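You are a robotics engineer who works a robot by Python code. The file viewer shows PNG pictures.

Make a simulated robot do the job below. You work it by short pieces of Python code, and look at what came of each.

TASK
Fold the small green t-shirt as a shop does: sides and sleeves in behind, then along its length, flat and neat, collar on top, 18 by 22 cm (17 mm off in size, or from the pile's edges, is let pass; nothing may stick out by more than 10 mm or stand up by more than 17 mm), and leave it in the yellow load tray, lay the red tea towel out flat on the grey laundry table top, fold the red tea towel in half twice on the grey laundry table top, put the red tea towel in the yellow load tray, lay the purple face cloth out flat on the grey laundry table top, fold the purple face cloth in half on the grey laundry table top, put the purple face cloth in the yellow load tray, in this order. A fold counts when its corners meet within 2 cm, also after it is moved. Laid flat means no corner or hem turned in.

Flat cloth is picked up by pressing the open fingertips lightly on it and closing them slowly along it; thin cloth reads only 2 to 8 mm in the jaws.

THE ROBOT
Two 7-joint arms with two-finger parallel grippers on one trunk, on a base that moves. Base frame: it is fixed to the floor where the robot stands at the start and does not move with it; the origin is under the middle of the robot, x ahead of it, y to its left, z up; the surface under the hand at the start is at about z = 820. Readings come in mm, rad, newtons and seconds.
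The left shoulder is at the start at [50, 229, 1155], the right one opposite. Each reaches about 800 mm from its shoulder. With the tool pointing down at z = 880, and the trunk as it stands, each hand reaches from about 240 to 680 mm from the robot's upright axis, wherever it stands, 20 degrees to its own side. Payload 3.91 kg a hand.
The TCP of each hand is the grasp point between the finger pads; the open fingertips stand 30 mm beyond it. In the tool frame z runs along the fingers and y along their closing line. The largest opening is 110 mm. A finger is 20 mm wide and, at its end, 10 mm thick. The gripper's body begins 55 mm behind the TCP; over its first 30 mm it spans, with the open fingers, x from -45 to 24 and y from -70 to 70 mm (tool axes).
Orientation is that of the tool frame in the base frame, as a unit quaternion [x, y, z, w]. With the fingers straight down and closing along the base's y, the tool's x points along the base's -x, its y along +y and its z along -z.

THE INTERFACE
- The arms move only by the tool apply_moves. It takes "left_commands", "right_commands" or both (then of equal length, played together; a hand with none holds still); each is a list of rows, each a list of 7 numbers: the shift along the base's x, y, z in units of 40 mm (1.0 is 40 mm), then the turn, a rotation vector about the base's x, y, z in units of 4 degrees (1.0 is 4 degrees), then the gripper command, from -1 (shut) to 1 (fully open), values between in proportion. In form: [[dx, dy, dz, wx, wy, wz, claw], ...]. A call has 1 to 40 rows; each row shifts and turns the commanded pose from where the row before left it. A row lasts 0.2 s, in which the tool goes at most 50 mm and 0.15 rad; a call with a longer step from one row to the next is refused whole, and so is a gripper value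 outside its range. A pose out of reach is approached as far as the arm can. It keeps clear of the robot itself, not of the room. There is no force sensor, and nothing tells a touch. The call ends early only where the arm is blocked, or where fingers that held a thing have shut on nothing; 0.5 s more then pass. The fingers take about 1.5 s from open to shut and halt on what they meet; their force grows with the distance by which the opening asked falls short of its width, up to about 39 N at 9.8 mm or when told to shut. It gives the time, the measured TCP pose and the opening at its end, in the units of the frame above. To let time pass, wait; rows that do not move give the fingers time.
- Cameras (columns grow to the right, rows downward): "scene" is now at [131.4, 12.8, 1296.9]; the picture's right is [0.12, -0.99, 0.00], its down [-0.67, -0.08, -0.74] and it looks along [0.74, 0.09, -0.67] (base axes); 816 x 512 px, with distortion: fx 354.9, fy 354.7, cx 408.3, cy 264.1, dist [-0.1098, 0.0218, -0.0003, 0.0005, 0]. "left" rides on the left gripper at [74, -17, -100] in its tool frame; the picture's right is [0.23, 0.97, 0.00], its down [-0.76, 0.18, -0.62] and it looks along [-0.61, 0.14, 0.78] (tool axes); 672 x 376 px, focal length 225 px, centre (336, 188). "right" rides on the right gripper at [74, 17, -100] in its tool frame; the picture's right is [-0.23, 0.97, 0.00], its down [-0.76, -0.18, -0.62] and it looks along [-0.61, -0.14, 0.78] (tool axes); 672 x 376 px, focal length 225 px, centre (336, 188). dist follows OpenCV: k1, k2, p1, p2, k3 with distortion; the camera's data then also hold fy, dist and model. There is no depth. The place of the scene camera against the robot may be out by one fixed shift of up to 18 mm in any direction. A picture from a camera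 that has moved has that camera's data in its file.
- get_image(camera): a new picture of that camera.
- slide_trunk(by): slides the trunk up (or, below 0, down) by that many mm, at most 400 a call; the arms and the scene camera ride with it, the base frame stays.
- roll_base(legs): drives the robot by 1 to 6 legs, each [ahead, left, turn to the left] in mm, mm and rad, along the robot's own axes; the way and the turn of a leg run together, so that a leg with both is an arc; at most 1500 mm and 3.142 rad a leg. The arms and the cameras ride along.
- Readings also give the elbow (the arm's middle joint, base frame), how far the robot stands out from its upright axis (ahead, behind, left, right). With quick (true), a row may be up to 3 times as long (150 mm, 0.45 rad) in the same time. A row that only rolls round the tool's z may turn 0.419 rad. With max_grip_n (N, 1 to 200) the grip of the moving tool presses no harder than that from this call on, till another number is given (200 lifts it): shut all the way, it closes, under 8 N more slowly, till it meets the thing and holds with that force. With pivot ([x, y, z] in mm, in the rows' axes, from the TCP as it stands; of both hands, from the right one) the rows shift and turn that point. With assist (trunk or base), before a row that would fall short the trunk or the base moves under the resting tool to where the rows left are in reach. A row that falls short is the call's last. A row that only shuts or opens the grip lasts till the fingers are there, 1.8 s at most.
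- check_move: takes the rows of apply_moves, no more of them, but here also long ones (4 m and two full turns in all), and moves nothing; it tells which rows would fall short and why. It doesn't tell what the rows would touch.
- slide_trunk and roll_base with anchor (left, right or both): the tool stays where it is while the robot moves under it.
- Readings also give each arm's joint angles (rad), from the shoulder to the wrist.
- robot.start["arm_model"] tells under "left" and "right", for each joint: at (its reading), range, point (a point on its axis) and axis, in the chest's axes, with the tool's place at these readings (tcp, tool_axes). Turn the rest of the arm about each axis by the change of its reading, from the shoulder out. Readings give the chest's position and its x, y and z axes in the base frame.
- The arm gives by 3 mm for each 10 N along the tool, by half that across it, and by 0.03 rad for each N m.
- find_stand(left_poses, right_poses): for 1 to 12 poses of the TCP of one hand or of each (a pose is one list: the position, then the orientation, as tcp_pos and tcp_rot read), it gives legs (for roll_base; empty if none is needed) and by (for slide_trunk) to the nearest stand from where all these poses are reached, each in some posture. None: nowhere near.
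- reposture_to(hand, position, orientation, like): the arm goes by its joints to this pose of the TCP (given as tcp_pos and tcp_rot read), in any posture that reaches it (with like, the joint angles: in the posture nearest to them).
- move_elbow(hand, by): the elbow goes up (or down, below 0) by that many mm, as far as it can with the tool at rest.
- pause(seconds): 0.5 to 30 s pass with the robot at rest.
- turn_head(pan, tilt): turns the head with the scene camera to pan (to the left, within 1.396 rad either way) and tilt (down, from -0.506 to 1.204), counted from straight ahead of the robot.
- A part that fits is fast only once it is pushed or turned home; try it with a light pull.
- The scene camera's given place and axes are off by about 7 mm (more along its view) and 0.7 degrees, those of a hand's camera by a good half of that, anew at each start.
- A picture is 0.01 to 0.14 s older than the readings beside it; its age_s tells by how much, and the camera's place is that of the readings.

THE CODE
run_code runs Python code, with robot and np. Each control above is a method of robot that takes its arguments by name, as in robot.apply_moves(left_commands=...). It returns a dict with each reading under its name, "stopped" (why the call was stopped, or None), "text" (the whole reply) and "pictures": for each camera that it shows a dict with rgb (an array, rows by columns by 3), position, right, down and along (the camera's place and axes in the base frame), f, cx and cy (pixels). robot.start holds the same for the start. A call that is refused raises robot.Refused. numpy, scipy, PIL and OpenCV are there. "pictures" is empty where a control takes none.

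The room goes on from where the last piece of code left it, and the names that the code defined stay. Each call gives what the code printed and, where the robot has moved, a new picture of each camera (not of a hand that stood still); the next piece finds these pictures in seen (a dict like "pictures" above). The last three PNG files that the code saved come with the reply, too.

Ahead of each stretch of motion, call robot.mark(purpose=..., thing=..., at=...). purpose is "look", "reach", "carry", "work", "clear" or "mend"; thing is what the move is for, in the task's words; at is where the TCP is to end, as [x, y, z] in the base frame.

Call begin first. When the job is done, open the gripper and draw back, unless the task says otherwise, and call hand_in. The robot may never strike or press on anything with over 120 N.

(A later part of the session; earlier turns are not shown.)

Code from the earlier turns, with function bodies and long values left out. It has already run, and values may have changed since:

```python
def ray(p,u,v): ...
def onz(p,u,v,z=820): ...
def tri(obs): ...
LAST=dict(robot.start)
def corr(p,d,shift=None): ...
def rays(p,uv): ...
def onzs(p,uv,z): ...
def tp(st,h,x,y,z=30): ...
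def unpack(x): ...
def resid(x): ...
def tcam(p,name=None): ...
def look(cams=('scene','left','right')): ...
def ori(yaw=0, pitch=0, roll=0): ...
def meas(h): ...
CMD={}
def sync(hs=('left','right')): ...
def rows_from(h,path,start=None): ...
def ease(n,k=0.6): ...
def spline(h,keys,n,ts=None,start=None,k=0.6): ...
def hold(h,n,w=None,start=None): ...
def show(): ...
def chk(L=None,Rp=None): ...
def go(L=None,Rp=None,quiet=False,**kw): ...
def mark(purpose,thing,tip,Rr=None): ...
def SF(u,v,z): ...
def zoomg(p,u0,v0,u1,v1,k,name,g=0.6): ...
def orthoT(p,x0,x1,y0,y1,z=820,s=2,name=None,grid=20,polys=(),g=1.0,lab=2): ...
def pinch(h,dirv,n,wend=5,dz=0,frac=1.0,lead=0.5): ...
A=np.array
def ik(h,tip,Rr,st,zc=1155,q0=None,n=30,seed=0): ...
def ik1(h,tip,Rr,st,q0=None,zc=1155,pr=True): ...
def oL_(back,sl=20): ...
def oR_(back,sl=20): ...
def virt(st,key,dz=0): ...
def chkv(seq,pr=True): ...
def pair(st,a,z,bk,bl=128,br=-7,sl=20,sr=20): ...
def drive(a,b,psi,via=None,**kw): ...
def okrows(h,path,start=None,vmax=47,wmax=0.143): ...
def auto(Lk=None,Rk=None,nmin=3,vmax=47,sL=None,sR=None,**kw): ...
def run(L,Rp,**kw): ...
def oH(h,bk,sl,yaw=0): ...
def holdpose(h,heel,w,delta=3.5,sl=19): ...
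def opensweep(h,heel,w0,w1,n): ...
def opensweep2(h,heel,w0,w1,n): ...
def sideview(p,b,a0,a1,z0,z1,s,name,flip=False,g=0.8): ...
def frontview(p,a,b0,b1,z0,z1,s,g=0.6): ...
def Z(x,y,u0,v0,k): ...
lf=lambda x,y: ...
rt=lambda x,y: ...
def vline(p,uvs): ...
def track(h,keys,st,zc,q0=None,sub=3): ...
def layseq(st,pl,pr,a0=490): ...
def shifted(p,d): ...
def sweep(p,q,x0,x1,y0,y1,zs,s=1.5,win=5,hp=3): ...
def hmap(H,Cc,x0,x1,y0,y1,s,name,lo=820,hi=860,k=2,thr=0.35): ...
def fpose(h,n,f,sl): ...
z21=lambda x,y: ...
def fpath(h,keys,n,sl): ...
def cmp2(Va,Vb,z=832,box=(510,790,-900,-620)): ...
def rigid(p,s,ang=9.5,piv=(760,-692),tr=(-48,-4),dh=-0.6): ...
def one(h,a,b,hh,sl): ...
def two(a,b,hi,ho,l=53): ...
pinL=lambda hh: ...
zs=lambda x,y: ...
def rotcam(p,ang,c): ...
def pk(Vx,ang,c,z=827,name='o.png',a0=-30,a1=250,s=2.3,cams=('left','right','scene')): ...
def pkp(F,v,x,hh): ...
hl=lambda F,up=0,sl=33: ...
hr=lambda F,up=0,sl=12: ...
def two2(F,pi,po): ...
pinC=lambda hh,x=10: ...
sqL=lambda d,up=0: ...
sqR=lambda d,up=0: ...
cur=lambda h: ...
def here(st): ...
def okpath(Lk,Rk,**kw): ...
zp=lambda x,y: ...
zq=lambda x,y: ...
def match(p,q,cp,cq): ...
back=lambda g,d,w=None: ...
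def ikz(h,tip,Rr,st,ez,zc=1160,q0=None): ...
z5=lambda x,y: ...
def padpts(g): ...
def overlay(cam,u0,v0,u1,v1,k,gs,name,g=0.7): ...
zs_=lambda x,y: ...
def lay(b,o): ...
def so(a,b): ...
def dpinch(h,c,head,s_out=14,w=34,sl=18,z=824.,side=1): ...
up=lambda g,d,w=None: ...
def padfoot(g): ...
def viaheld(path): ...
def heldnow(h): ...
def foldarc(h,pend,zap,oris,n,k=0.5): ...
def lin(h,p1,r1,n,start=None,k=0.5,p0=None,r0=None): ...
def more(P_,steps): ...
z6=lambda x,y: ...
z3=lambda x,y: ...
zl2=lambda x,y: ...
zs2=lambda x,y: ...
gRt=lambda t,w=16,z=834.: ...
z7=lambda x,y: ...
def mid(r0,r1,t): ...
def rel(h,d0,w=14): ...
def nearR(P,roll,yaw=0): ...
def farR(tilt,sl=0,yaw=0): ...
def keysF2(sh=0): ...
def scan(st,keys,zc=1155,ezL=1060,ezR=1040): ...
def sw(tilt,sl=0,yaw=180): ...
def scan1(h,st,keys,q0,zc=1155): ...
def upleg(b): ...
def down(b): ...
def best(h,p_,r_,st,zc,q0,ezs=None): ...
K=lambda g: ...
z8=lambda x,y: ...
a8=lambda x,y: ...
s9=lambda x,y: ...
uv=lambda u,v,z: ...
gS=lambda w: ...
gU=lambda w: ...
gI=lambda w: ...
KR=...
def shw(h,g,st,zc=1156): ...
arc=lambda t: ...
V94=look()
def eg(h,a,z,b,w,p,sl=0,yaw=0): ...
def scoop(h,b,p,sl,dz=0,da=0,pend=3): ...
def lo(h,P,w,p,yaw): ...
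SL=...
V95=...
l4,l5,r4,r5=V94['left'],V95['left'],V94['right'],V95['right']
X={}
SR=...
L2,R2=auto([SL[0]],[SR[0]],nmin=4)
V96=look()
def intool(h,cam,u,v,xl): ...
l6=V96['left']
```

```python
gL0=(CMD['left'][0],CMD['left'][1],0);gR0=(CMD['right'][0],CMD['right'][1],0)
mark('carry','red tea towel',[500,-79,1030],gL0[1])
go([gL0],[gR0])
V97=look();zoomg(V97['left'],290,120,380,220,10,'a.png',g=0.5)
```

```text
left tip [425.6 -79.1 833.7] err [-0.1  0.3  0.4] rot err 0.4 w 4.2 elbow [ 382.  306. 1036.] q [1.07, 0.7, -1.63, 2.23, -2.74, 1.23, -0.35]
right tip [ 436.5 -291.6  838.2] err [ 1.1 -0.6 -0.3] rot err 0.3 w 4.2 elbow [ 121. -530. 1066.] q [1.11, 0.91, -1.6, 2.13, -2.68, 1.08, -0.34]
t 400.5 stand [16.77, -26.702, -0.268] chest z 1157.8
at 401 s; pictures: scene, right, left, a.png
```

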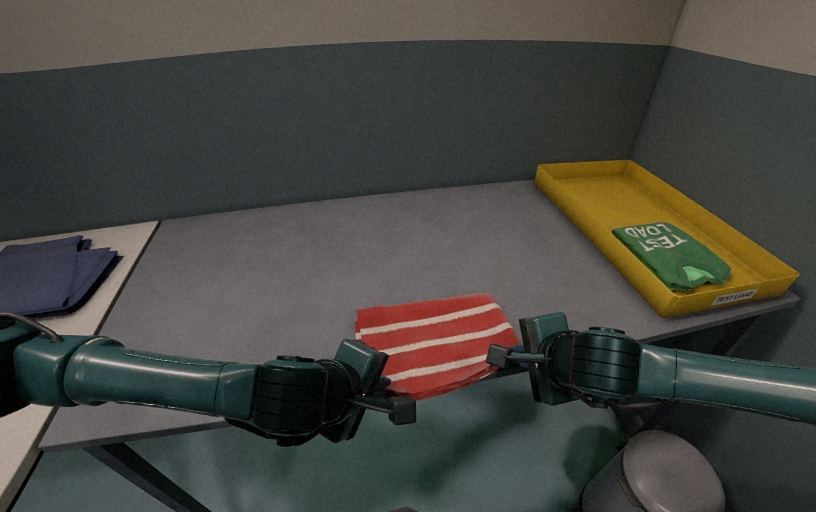

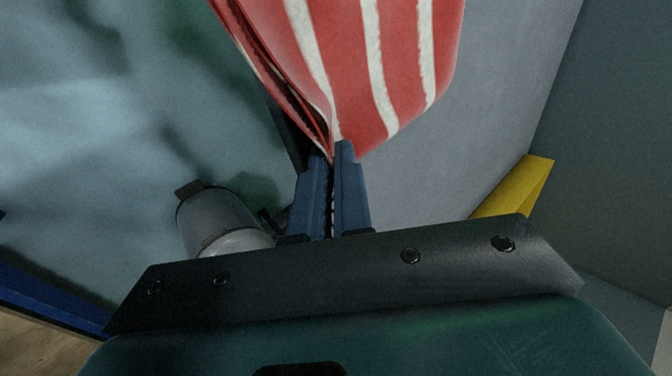

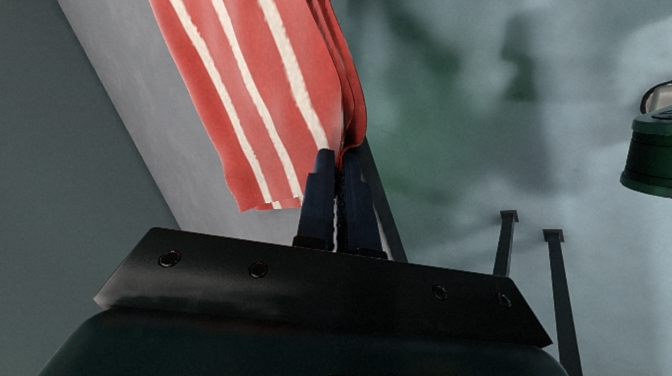

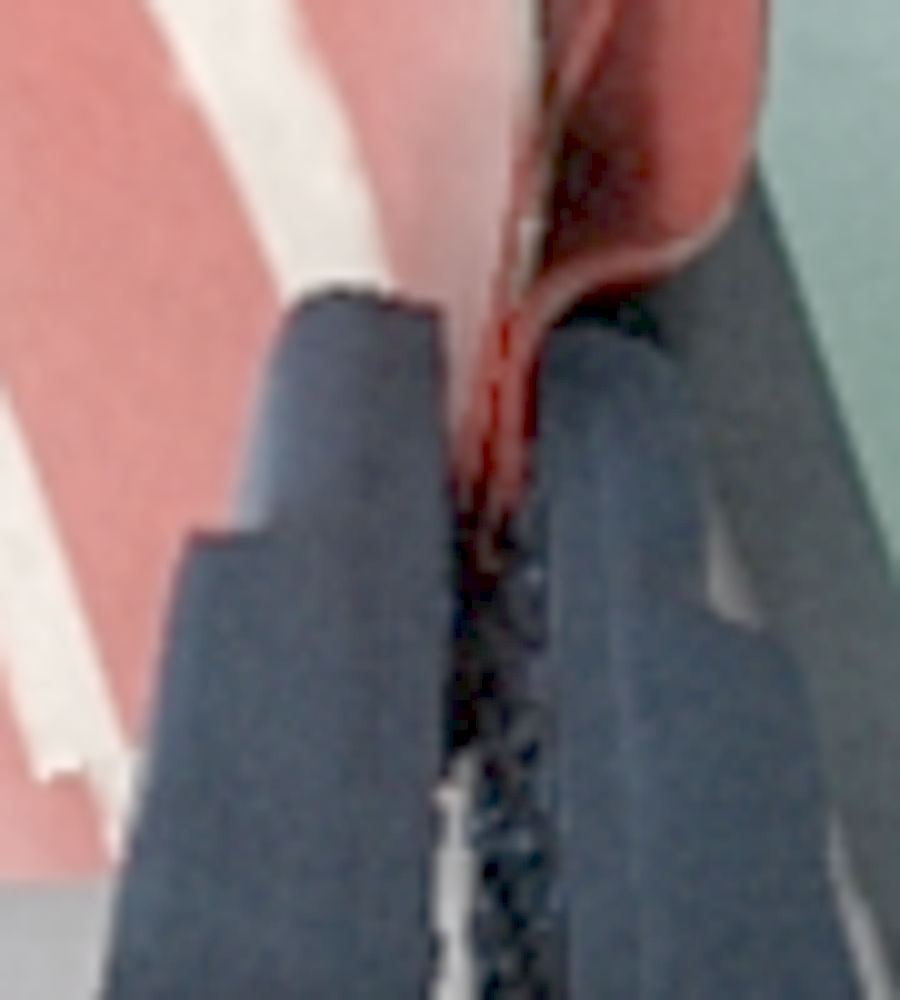

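```python
stT=(241,-307,-21.5)
cL=virt(stT,(A([800,-678,1075]),oH('left',-42,40,0),0));cR=virt(stT,(A([802,-890.5,1079]),oH('right',-42,0,0),0))
Lk=[(A([470,-80,895]),oH('left',-35,15,-25),0),(A([545,-115,1000]),oH('left',-28,38,0),0),cL]
Rk=[(A([479,-292.5,899]),oH('right',-36,0,0),0),(A([556,-327.3,1004]),oH('right',-28,0,0),0),cR]
L,Rp=auto(Lk,Rk,nmin=16,ts=[0.24,0.56,1])
print(len(L),[round(np.linalg.norm(l[0]-r[0]),1) for l,r in zip(L,Rp)])
r=chk(L,Rp)
for g in [(A([802,-890.5,1079]),oH('right',-42,0,0),0)]+KR:
    for ez in (1020,1080,1140):
        q,pts,e=ikz('right',g[0],g[1],stT,ez,1156,LAST['right_joint angles']);print(np.round(pts[3]),np.round(pts[5]),round(e,1),end=' | ')
    print()
```

```text
16 [np.float64(211.9), np.float64(211.9), np.float64(212.1), np.float64(212.4), np.float64(212.9), np.float64(213.0), np.float64(212.9), np.float64(212.7), np.float64(212.6), np.float64(212.6), np.float64(212.6), np.float64(212.5), np.float64(212.5), np.float64(212.5), np.float64(212.5), np.float64(212.5)]
every row is in reach
[ 439. -722. 1070.] [ 640. -879. 1230.] 19.2 | [ 443. -725. 1093.] [ 650. -887. 1239.] 5.6 | [ 393. -784. 1140.] [ 655. -890. 1242.] 0.0 | 
[ 443. -699. 1039.] [ 691. -865. 1073.] 10.1 | [ 431. -736. 1080.] [ 699. -872. 1075.] 0.0 | [ 434. -747. 1140.] [ 699. -872. 1075.] 0.0 | 
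[ 389. -747. 1020.] [ 660. -874. 1046.] 0.0 | [ 375. -786. 1080.] [ 660. -874. 1046.] 0.0 | [ 388. -788. 1140.] [ 660. -874. 1046.] 0.0 | 
[ 358. -771. 1020.] [ 639. -878. 1014.] 0.0 | [ 357. -798. 1080.] [ 639. -878. 1014.] 0.0 | [ 380. -794. 1140.] [ 639. -878. 1014.] 0.0 |
at 401 s; pictures: scene
```

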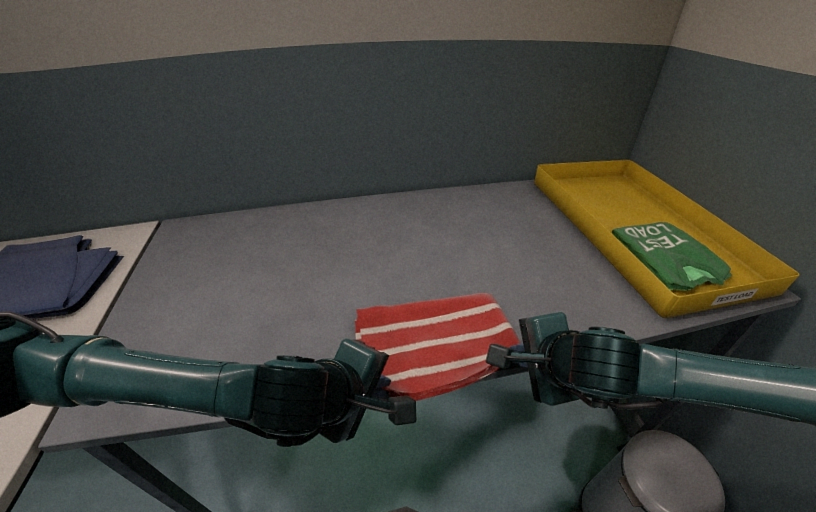

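```python
mark('carry','red tea towel',cL[0],cL[1])
run(L,Rp);V98=look()
```

```text
every row is in reach
left tip [ 611.6 -335.  1075.1] err [-0.6  0.8  0.1] rot err 0.2 w 4.2 elbow [ 415.   81. 1143.] q [1.51, -0.01, -1.32, 1.15, -2.33, 0.99, -0.22]
right tip [ 638.1 -546.8 1078.5] err [ 1.1 -0.  -0.5] rot err 0.2 w 4.2 elbow [ 208. -492. 1169.] q [1.59, 0.65, -1.21, 0.77, -1.63, 1.13, -1.87]
t 404.3 stand [16.781, -26.603, -0.268] chest z 1157.3
at 405 s; pictures: scene, right, left
```

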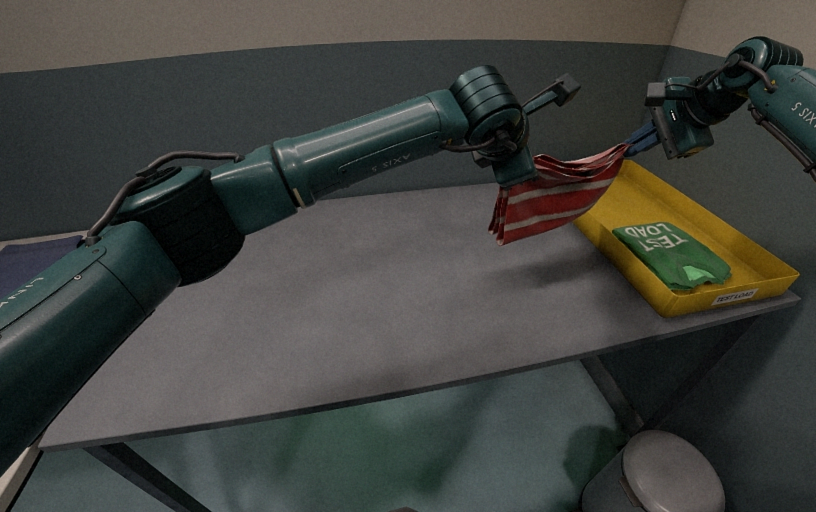

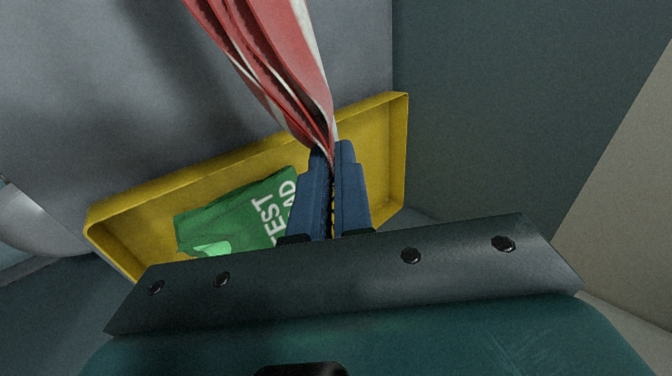

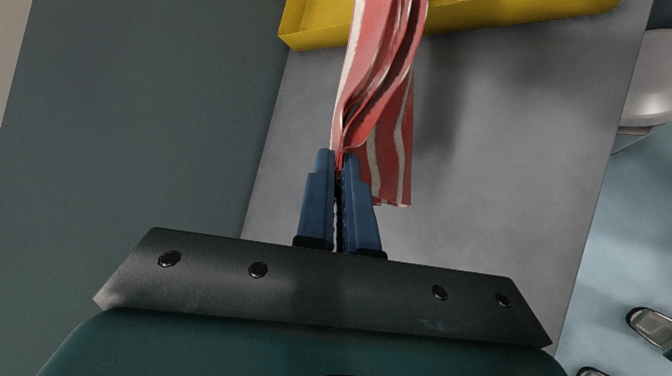

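```python
mark('carry','red tea towel',[800,-678,1075],cL[1])
r=drive(*stT);print(r.get('stopped'));V99=look()
```

```text
left tip [ 802.6 -683.4 1074.7] err [0. 0. 0.] rot err 0.0 w 4.2 elbow [ 654. -248. 1143.] q [1.51, -0.01, -1.32, 1.15, -2.33, 0.99, -0.22]
right tip [ 805.7 -896.4 1078.3] err [0. 0. 0.] rot err 0.0 w 4.2 elbow [ 384. -794. 1169.] q [1.59, 0.65, -1.21, 0.77, -1.63, 1.13, -1.87]
t 407.3 stand [246.53, -306.617, -0.371] chest z 1157.2
None
at 408 s; pictures: scene, right, left
```

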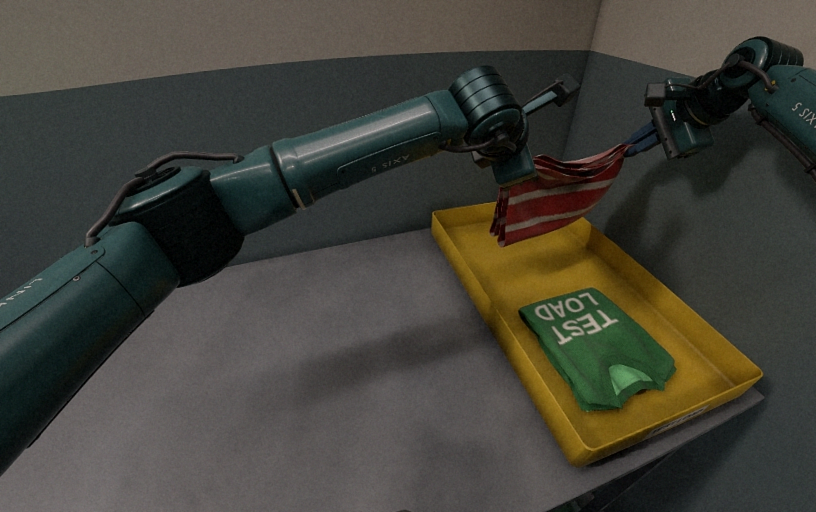

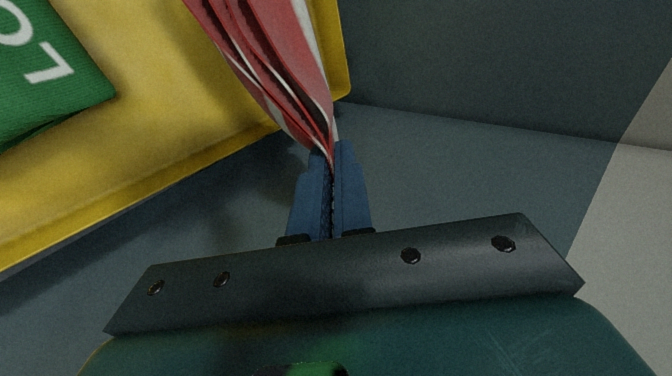

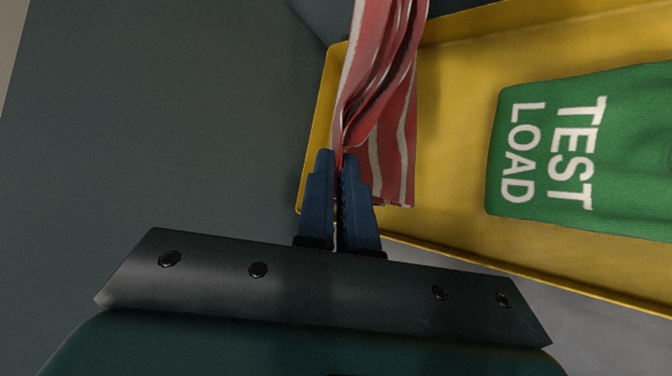

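```python
sc,lc,rc=V99['scene'],V99['left'],V99['right']
orthoT(sc,440,1060,-1000,-580,z=822,s=1.8,g=0.6,name='a.png')
zoomg(sc,420,130,660,330,5,'b.png')
orthoT(lc,600,1060,-1000,-580,z=822,s=2.2,g=0.6,name='c.png')
print(tri([(sc,500,246),(lc,414,207)]))
```

```text
(array([ 789.4, -665.6,  923.1]), [array([1.2, 0.5]), array([-1.7,  1.2])])
at 408 s; pictures: a.png, b.png, c.png
```

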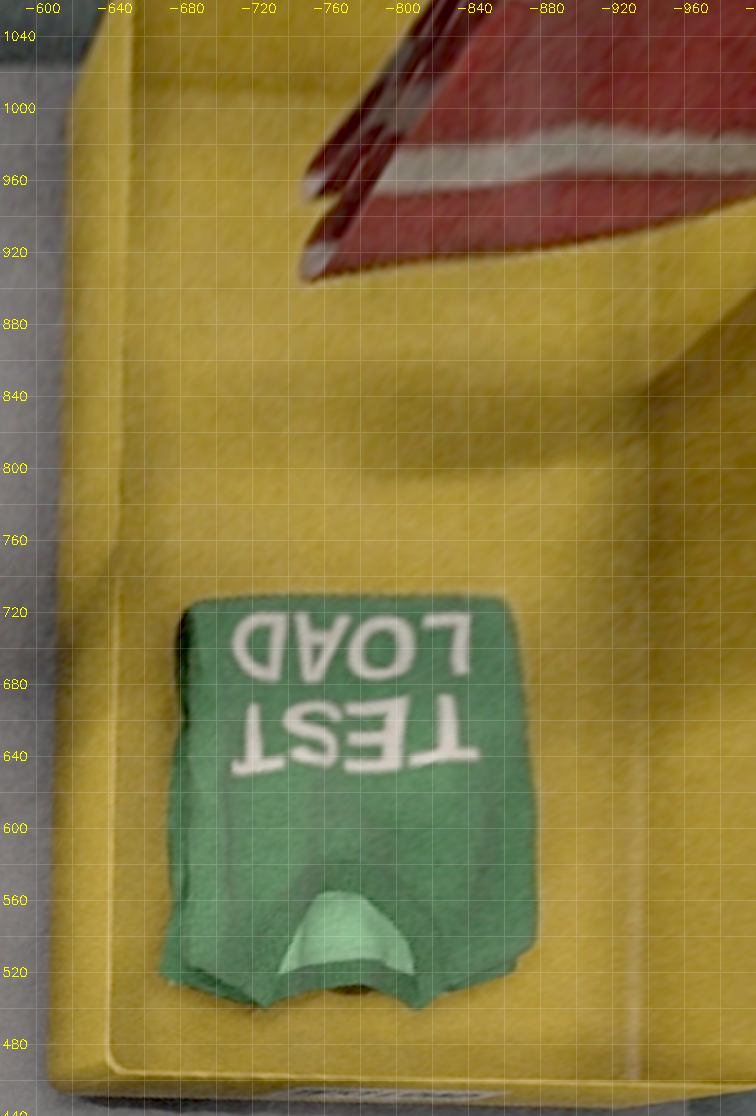

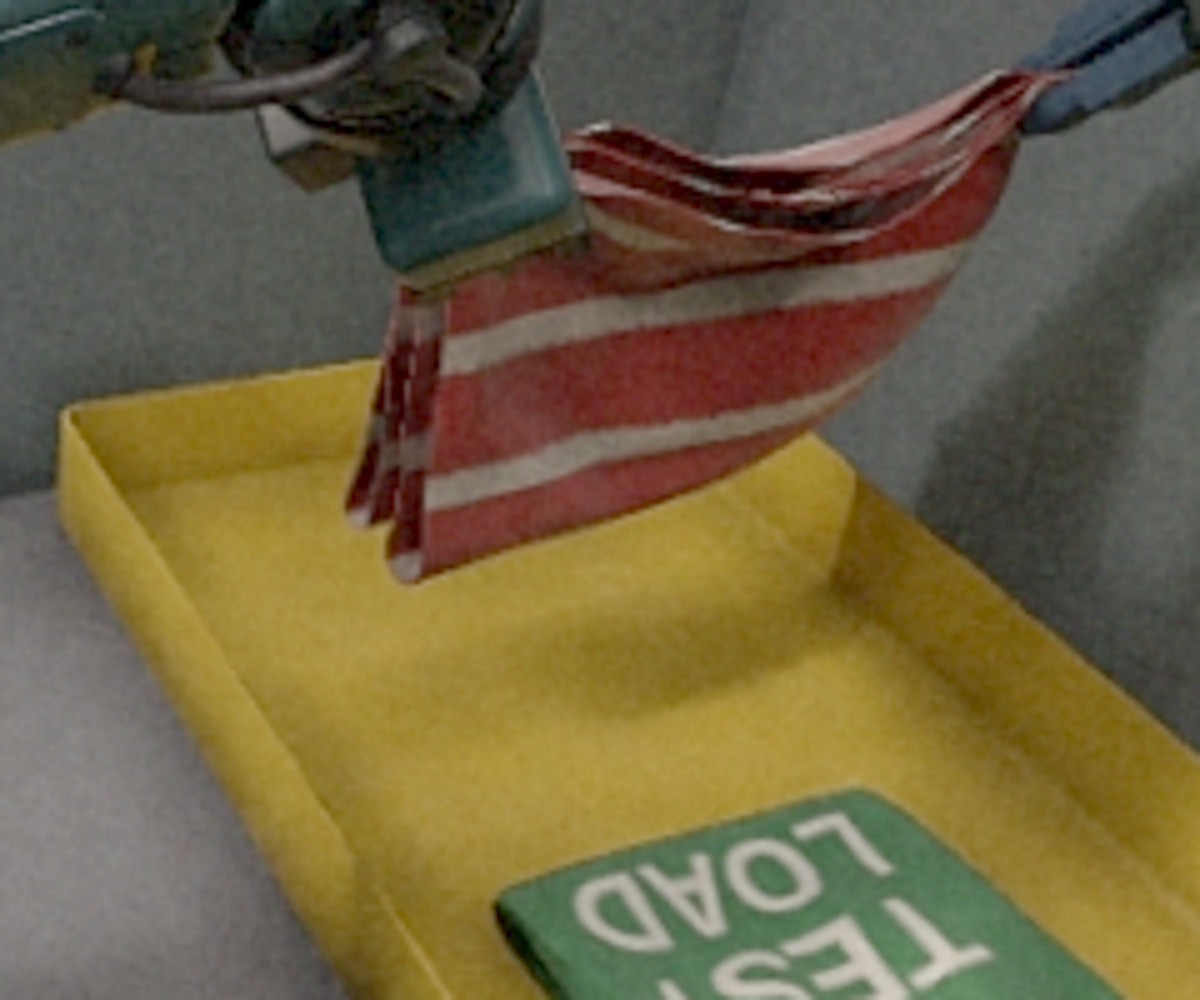

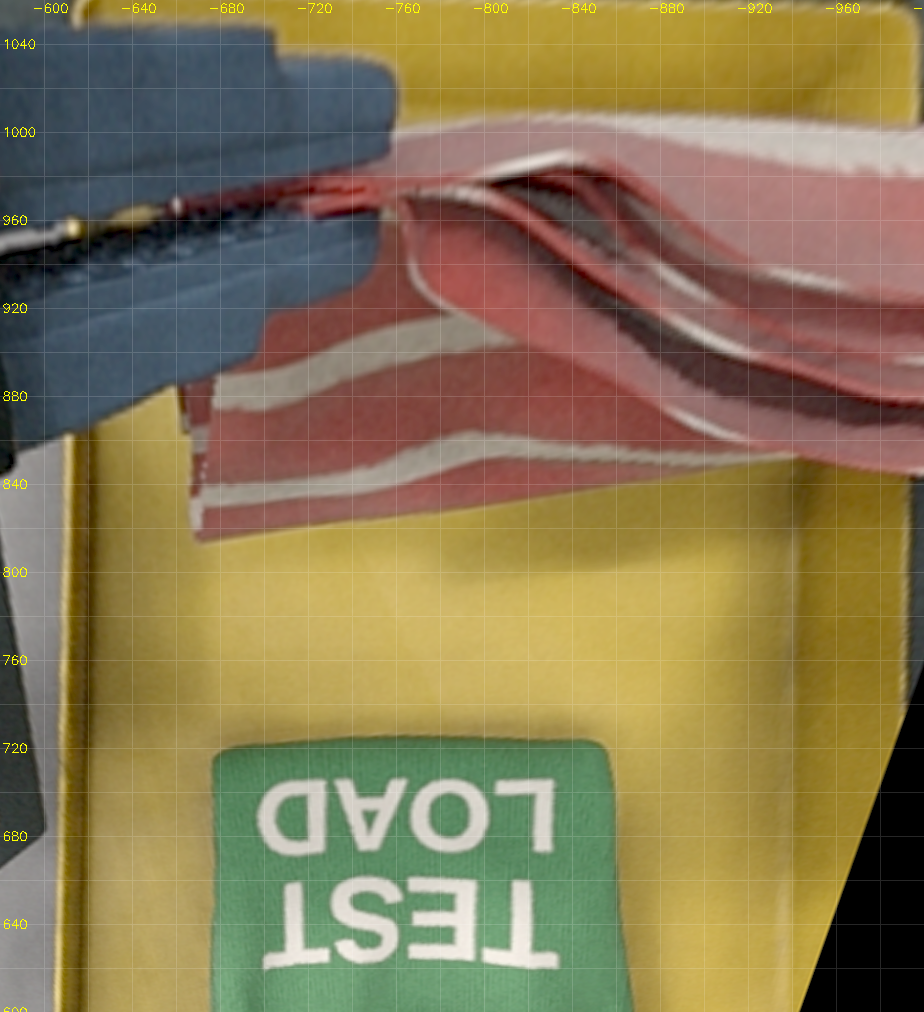

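```python
CMD['left'][2]=0;CMD['right'][2]=0
for aL,aR,pL,pR in[(945,920,72,78),(940,915,70,75),(935,908,68,72),(925,900,65,70)]:
    db=np.sqrt(213**2-(aL-aR)**2)
    hL=(A([aL,-676,1002]),oH('left',-pL,42,0),0);hR=(A([aR,-676-db,1005]),oH('right',-pR,0,-3),0)
    eL=(A([772,-679,852]),oH('left',-35,0,-42),0);eR=(A([776,-891.5,850]),oH('right',-40,0,-3),0)
    print(aL,aR,okpath([hL,eL],[hR,eR],nmin=20))
```

```text
945 920 every row is in reach
940 915 every row is in reach
935 908 every row is in reach
925 900 every row is in reach
at 408 s; pictures: scene
```

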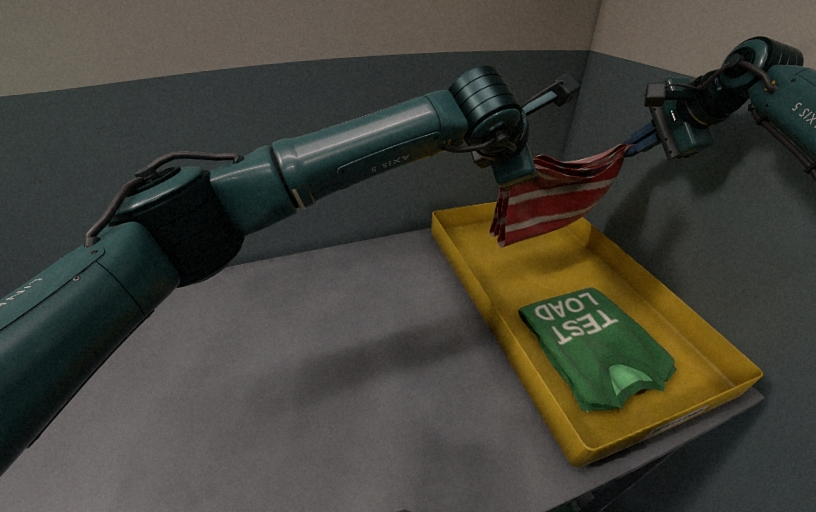

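```python
aL,aR=945,922;db=np.sqrt(213.5**2-(aL-aR)**2)
hL=(A([aL,-676,992]),oH('left',-72,42,0),0);hR=(A([aR,-676-db,996]),oH('right',-76,0,-3),0)
L,Rp=auto([hL],[hR],nmin=10)
mark('carry','red tea towel',hL[0],hL[1]);run(L,Rp);V100=look()
zoomg(V100['scene'],420,150,660,350,5,'b.png')
```

```text
left hand would fall short: row 10 (row 10: joint 5 at its end (1 is at the shoulder); short by 8.0 mm and 0.035 rad; another posture of the arm reaches the last pose; with assist the robot looks for a place from which the rows are in reach)
right hand would fall short: row 10 (row 10: the arm is stretched; short by 4.0 mm and 0.017 rad; the last pose is in reach with the trunk moved by -50.0 mm; with assist the robot looks for a place from which the rows are in reach)
NOT RUN from row 0
at 408 s; pictures: scene, b.png
```

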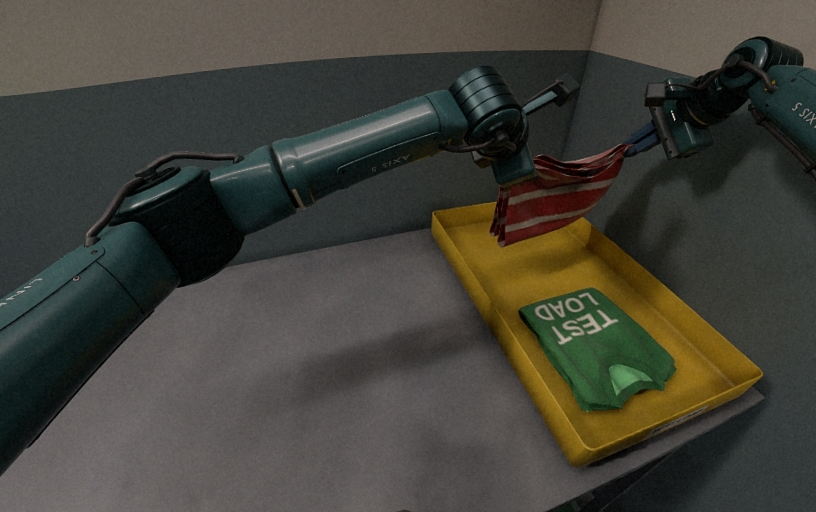

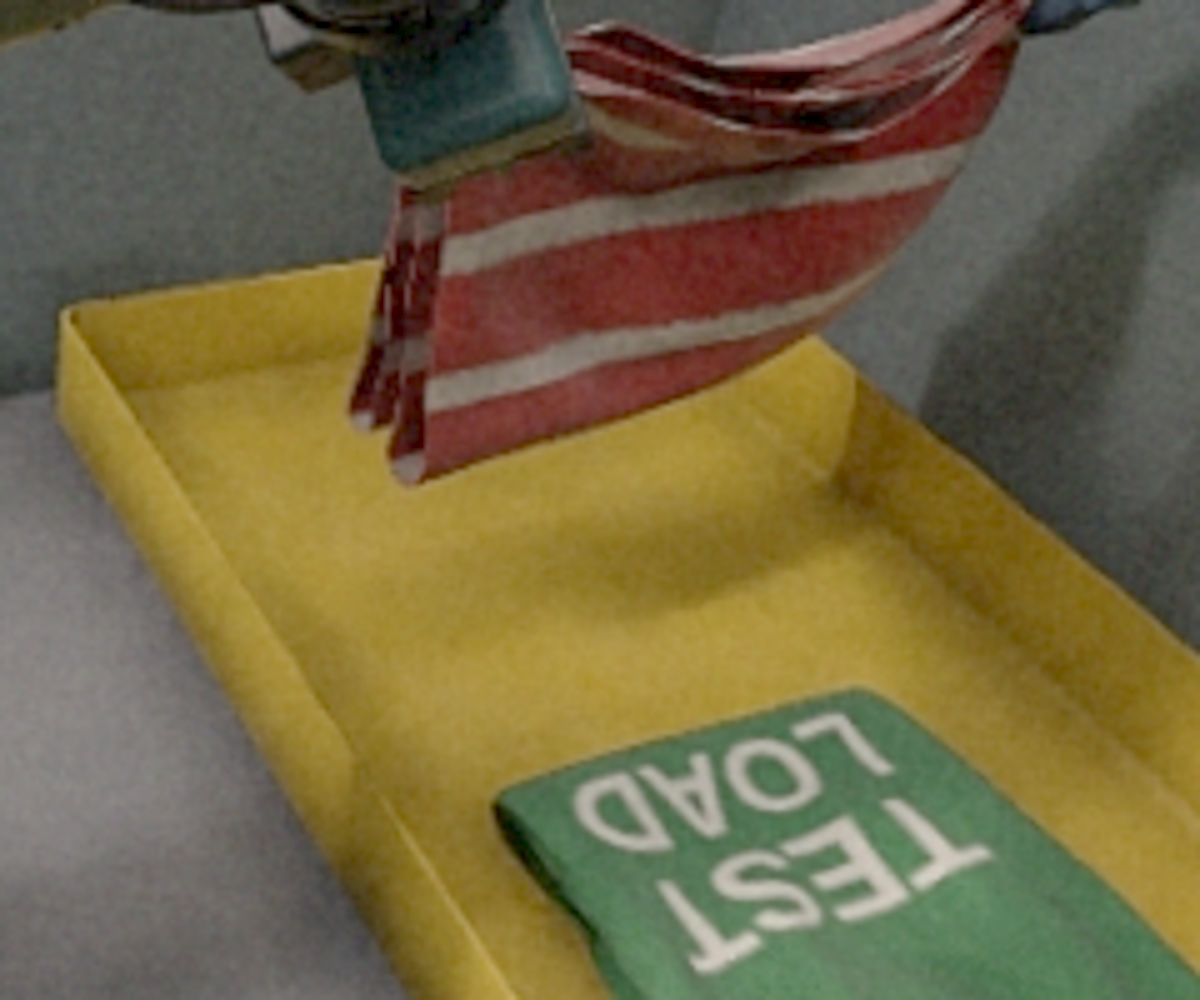

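```python
def txt(L,Rp):
    kw={}
    if L: kw['left_commands']=rows_from('left',L)[:40]
    if Rp: kw['right_commands']=rows_from('right',Rp)[:40]
    return robot.check_move(**kw)['text'][:150].replace('\n',' / ')
eL=(A([772,-679,852]),oH('left',-35,0,-42),0);eR=(A([776,-891.5,850]),oH('right',-40,0,-3),0)
for aL,aR,rl,rr in[(940,915,oH('left',-66,44,0),oH('right',-76,0,-3)),(945,915,oH('left',-72,0,-44),oH('right',-76,0,-3)),(940,915,oH('left',-68,20,-24),oH('right',-76,0,-3)),(935,912,oH('left',-64,42,0),oH('right',-74,0,-3))]:
    db=np.sqrt(213.5**2-(aL-aR)**2)
    hL=(A([aL,-676,992]),rl,0);hR=(A([aR,-676-db,996]),rr,0)
    L,Rp=auto([hL],[hR],nmin=10);L2,R2=auto([eL],[eR],nmin=12,sL=hL,sR=hR);print(aL,aR,txt(L+L2,Rp+R2))
```

```text
940 915 every row is in reach
945 915 every row is in reach
940 915 every row is in reach
935 912 every row is in reach
at 408 s; pictures: scene
```

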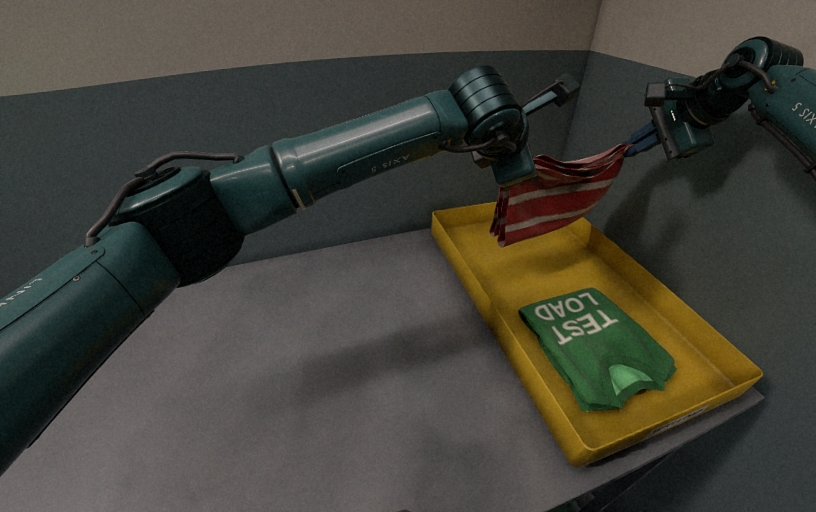

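```python
aL,aR=941,915;db=np.sqrt(213.5**2-(aL-aR)**2)
hL=(A([aL,-676,992]),oH('left',-68,20,-24),0);hR=(A([aR,-676-db,996]),oH('right',-76,0,-3),0)
L,Rp=auto([hL],[hR],nmin=10)
mark('carry','red tea towel',hL[0],hL[1]);run(L,Rp);V100=look()
zoomg(V100['scene'],420,150,660,350,5,'b.png')
```

```text
every row is in reach
left tip [ 941.1 -674.8  991.9] err [ 0.1  1.2 -0.1] rot err 0.1 w 4.2 elbow [ 632. -279. 1105.] q [1.4, -0.13, -1.51, 0.55, -2.49, 0.35, -0.61]
right tip [ 914.8 -887.9  996. ] err [-0.2  0.   0. ] rot err 0.2 w 4.2 elbow [ 442. -729. 1080.] q [1.26, 0.34, -0.73, 0.35, -1.24, 0.45, -2.74]
t 410.7 stand [246.795, -306.948, -0.371] chest z 1157.2
at 411 s; pictures: scene, right, left, b.png
```

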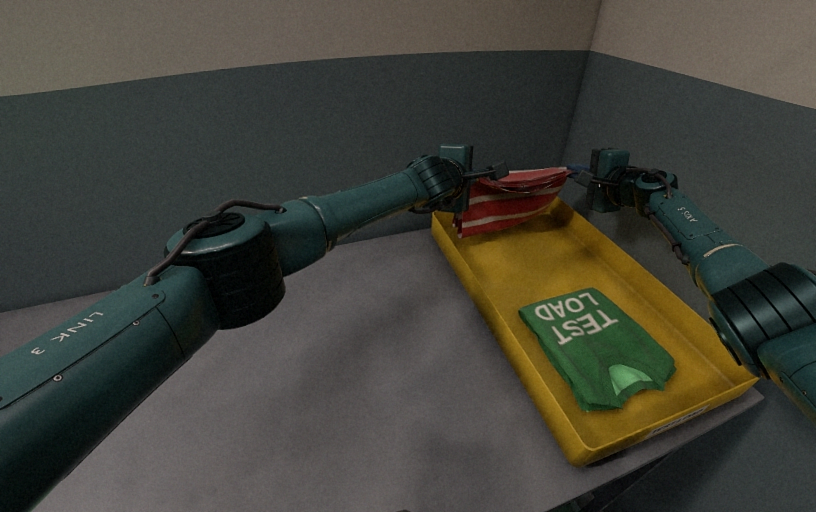

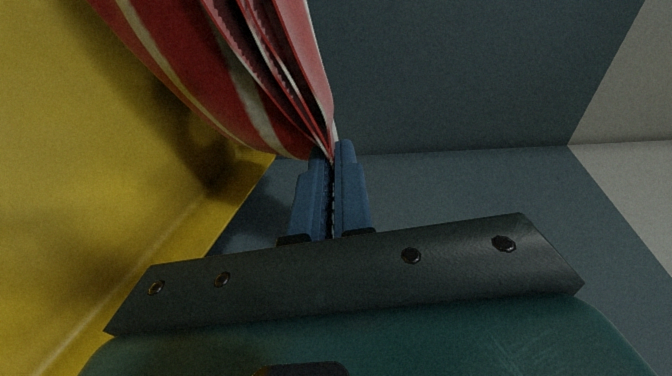

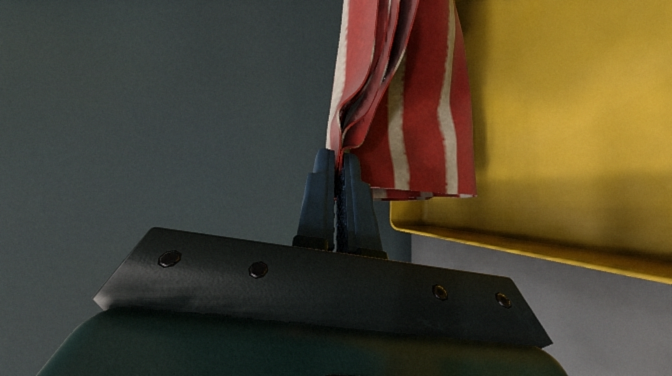

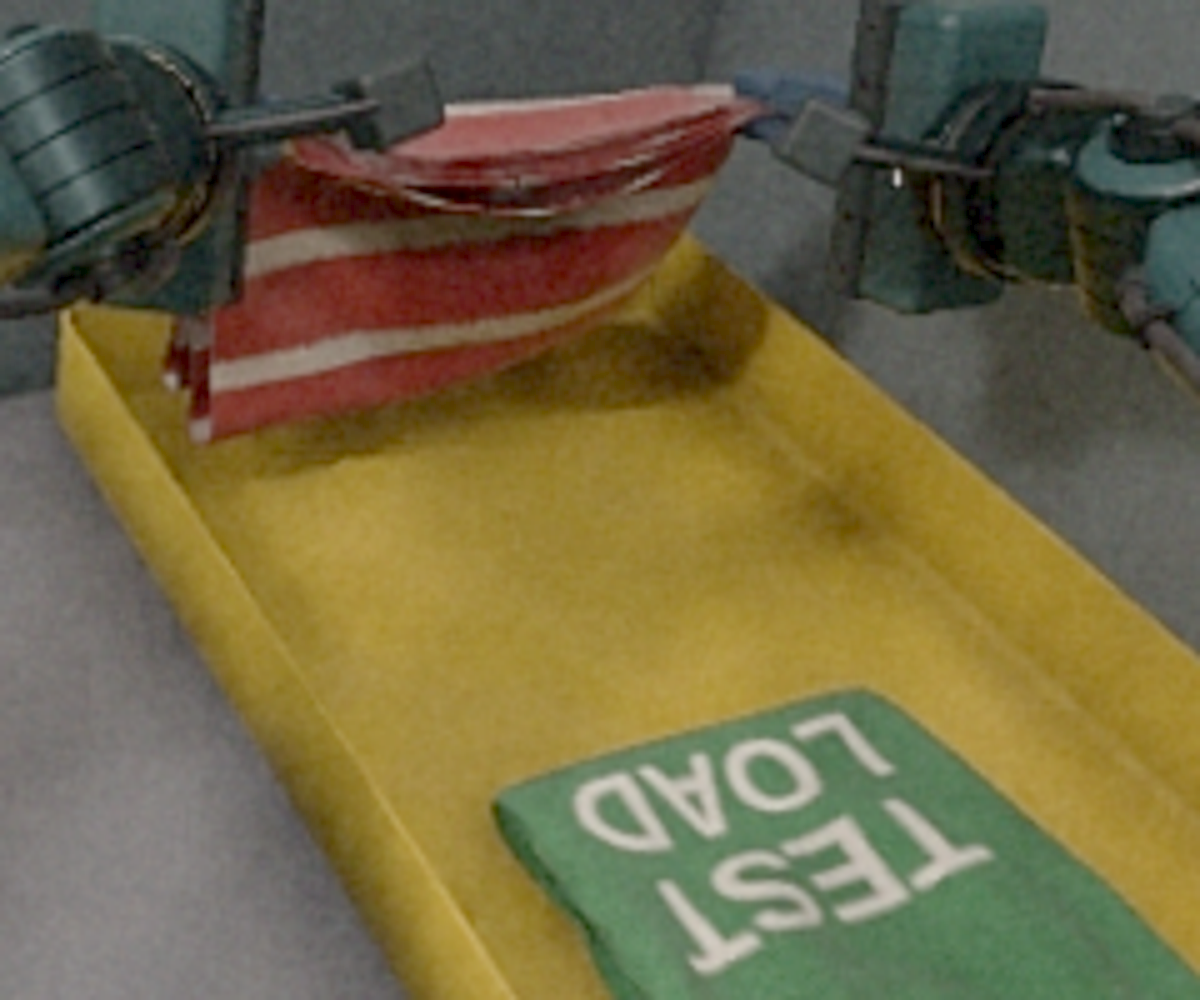

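```python
sc,lc,rc=V100['scene'],V100['left'],V100['right']
print(tri([(sc,*Z(205,440,420,150,5)),(lc,476,197)]))
print(tri([(sc,*Z(172,385,420,150,5)),(lc,432,197)]))
zoomg(lc,330,120,500,240,6,'a.png')
zoomg(rc,60,0,360,200,4,'b.png')
```

```text
(array([ 932.8, -658.8,  847.1]), [array([-0.3, -0.2]), array([ 0.7, -0.6])])
(array([ 975.3, -659.9,  850.4]), [array([-0.9, -0.8]), array([ 2.3, -1.5])])
at 411 s; pictures: a.png, b.png
```

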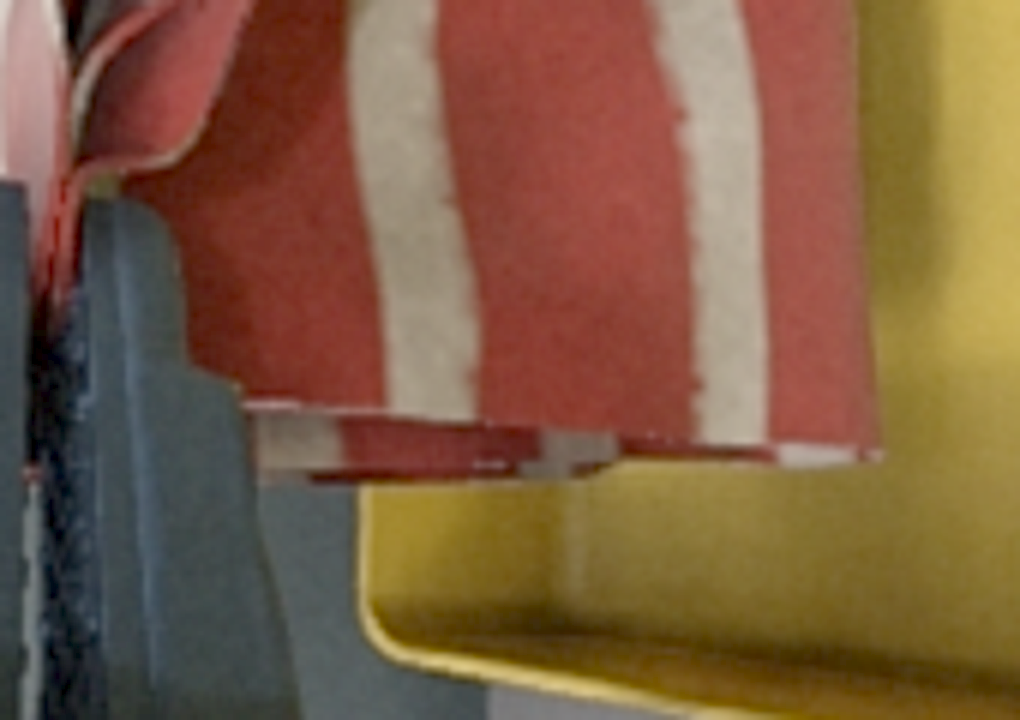

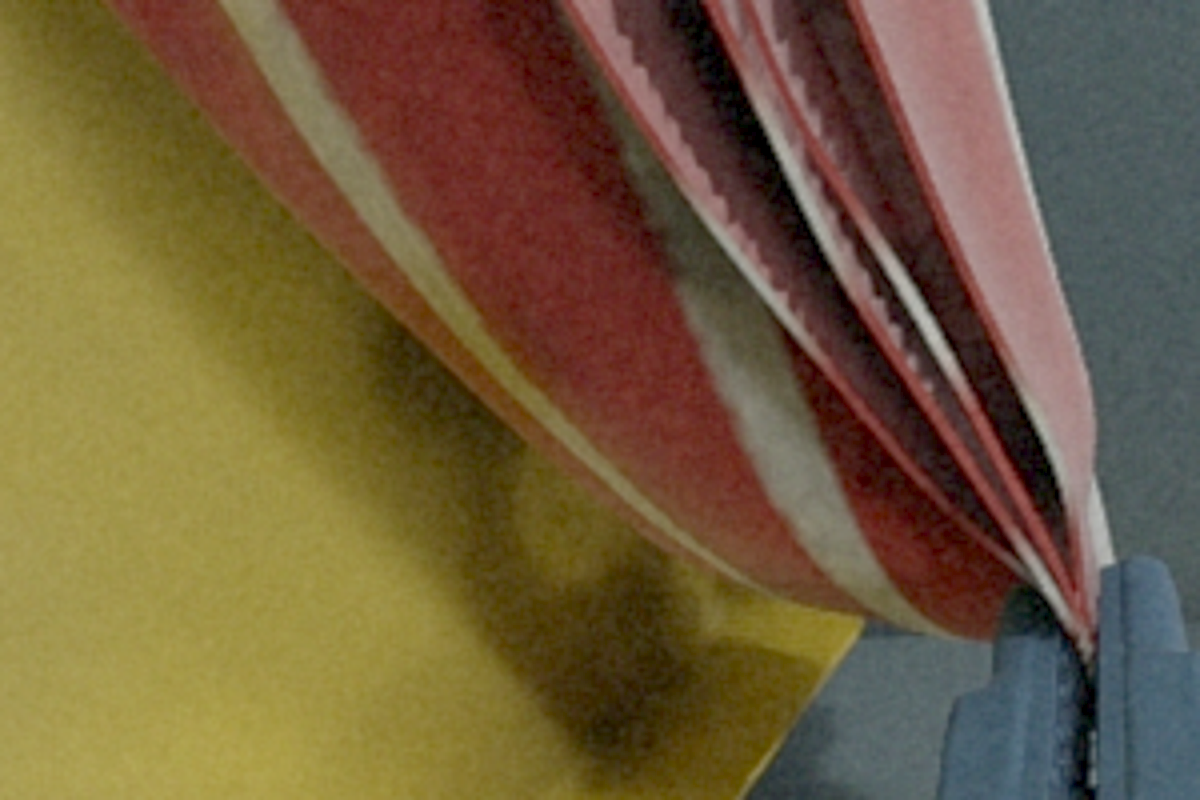

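```python
eL=(A([769,-679,852]),oH('left',-35,0,-42),0);eR=(A([773,-891.8,850]),oH('right',-40,0,-3),0)
kl=[(936,968,.08),(862,947,.42),(828,925,.58),(797,893,.78)];kr=[(915,974,.08),(856,950,.42),(826,927,.58),(799,893,.78)]
Lk=[(A([a,-676-3*t,z]),mid(hL[1],eL[1],t),0) for a,z,t in kl]+[eL]
Rk=[(A([a,l[0][1]-np.sqrt(213.2**2-(a-l[0][0])**2),z]),mid(hR[1],eR[1],t),0) for (a,z,t),l in zip(kr,Lk)]+[eR]
L,Rp=auto(Lk,Rk,nmin=17,ts=[.14,.44,.6,.79,1])
print([round(np.linalg.norm(l[0]-r[0]),1) for l,r in zip(L,Rp)])
def body(g): return A([g[0]+g[1].apply([x,y,z]) for x in np.linspace(-45,24,8) for y in np.linspace(-70,70,15) for z in(-85,-115)])
def rimclear(path):
    o=[]
    for g in path:
        P=body(g);bl=-606-(P[:,0]-450)*0.028;m=np.abs(P[:,1]-bl)<10;br=-938-(P[:,0]-450)*0.027;m|=np.abs(P[:,1]-br)<10
        o.append((int(P[:,2].min()),int(P[m,2].min()) if m.any() else None))
    return o
print(rimclear(L[-7:]),rimclear(Rp[-7:]));print(txt(L,Rp))
```

```text
[np.float64(213.6), np.float64(213.5), np.float64(213.4), np.float64(213.2), np.float64(213.1), np.float64(213.1), np.float64(213.2), np.float64(213.2), np.float64(213.2), np.float64(213.2), np.float64(213.2), np.float64(213.2), np.float64(213.2), np.float64(213.1), np.float64(213.0), np.float64(212.9), np.float64(212.8)]
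[(917, 919), (910, 912), (903, 904), (896, 897), (890, 891), (885, 885), (881, 881)] [(909, None), (901, None), (894, None), (886, None), (880, None), (874, None), (870, 960)]
every row is in reach
at 411 s; pictures: scene
```

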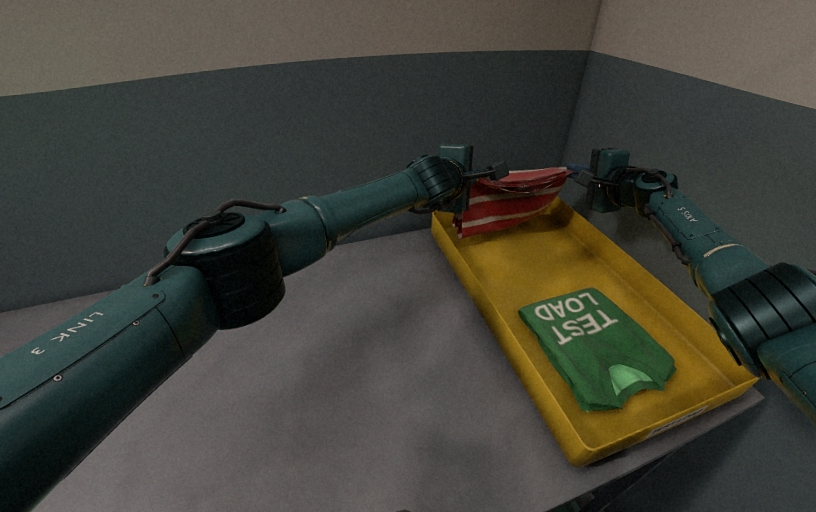

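```python
mark('carry','red tea towel',eL[0],eL[1]);run(L,Rp);V101=look()
zoomg(V101['scene'],420,170,680,370,5,'b.png')
```

```text
every row is in reach
left tip [ 769.1 -678.5  852.1] err [0.1 0.5 0.1] rot err 0.2 w 4.2 elbow [ 607. -305. 1082.] q [1.32, -0.24, -1.61, 0.77, -2.22, 0.96, -0.72]
right tip [ 772.7 -891.5  850.7] err [-0.3  0.3  0.7] rot err 0.2 w 4.2 elbow [ 347. -803. 1069.] q [1.18, 0.74, -1.27, 0.92, -1.67, 0.74, -1.8]
t 415.1 stand [246.795, -306.948, -0.371] chest z 1157.1
at 415 s; pictures: scene, right, left, b.png
```

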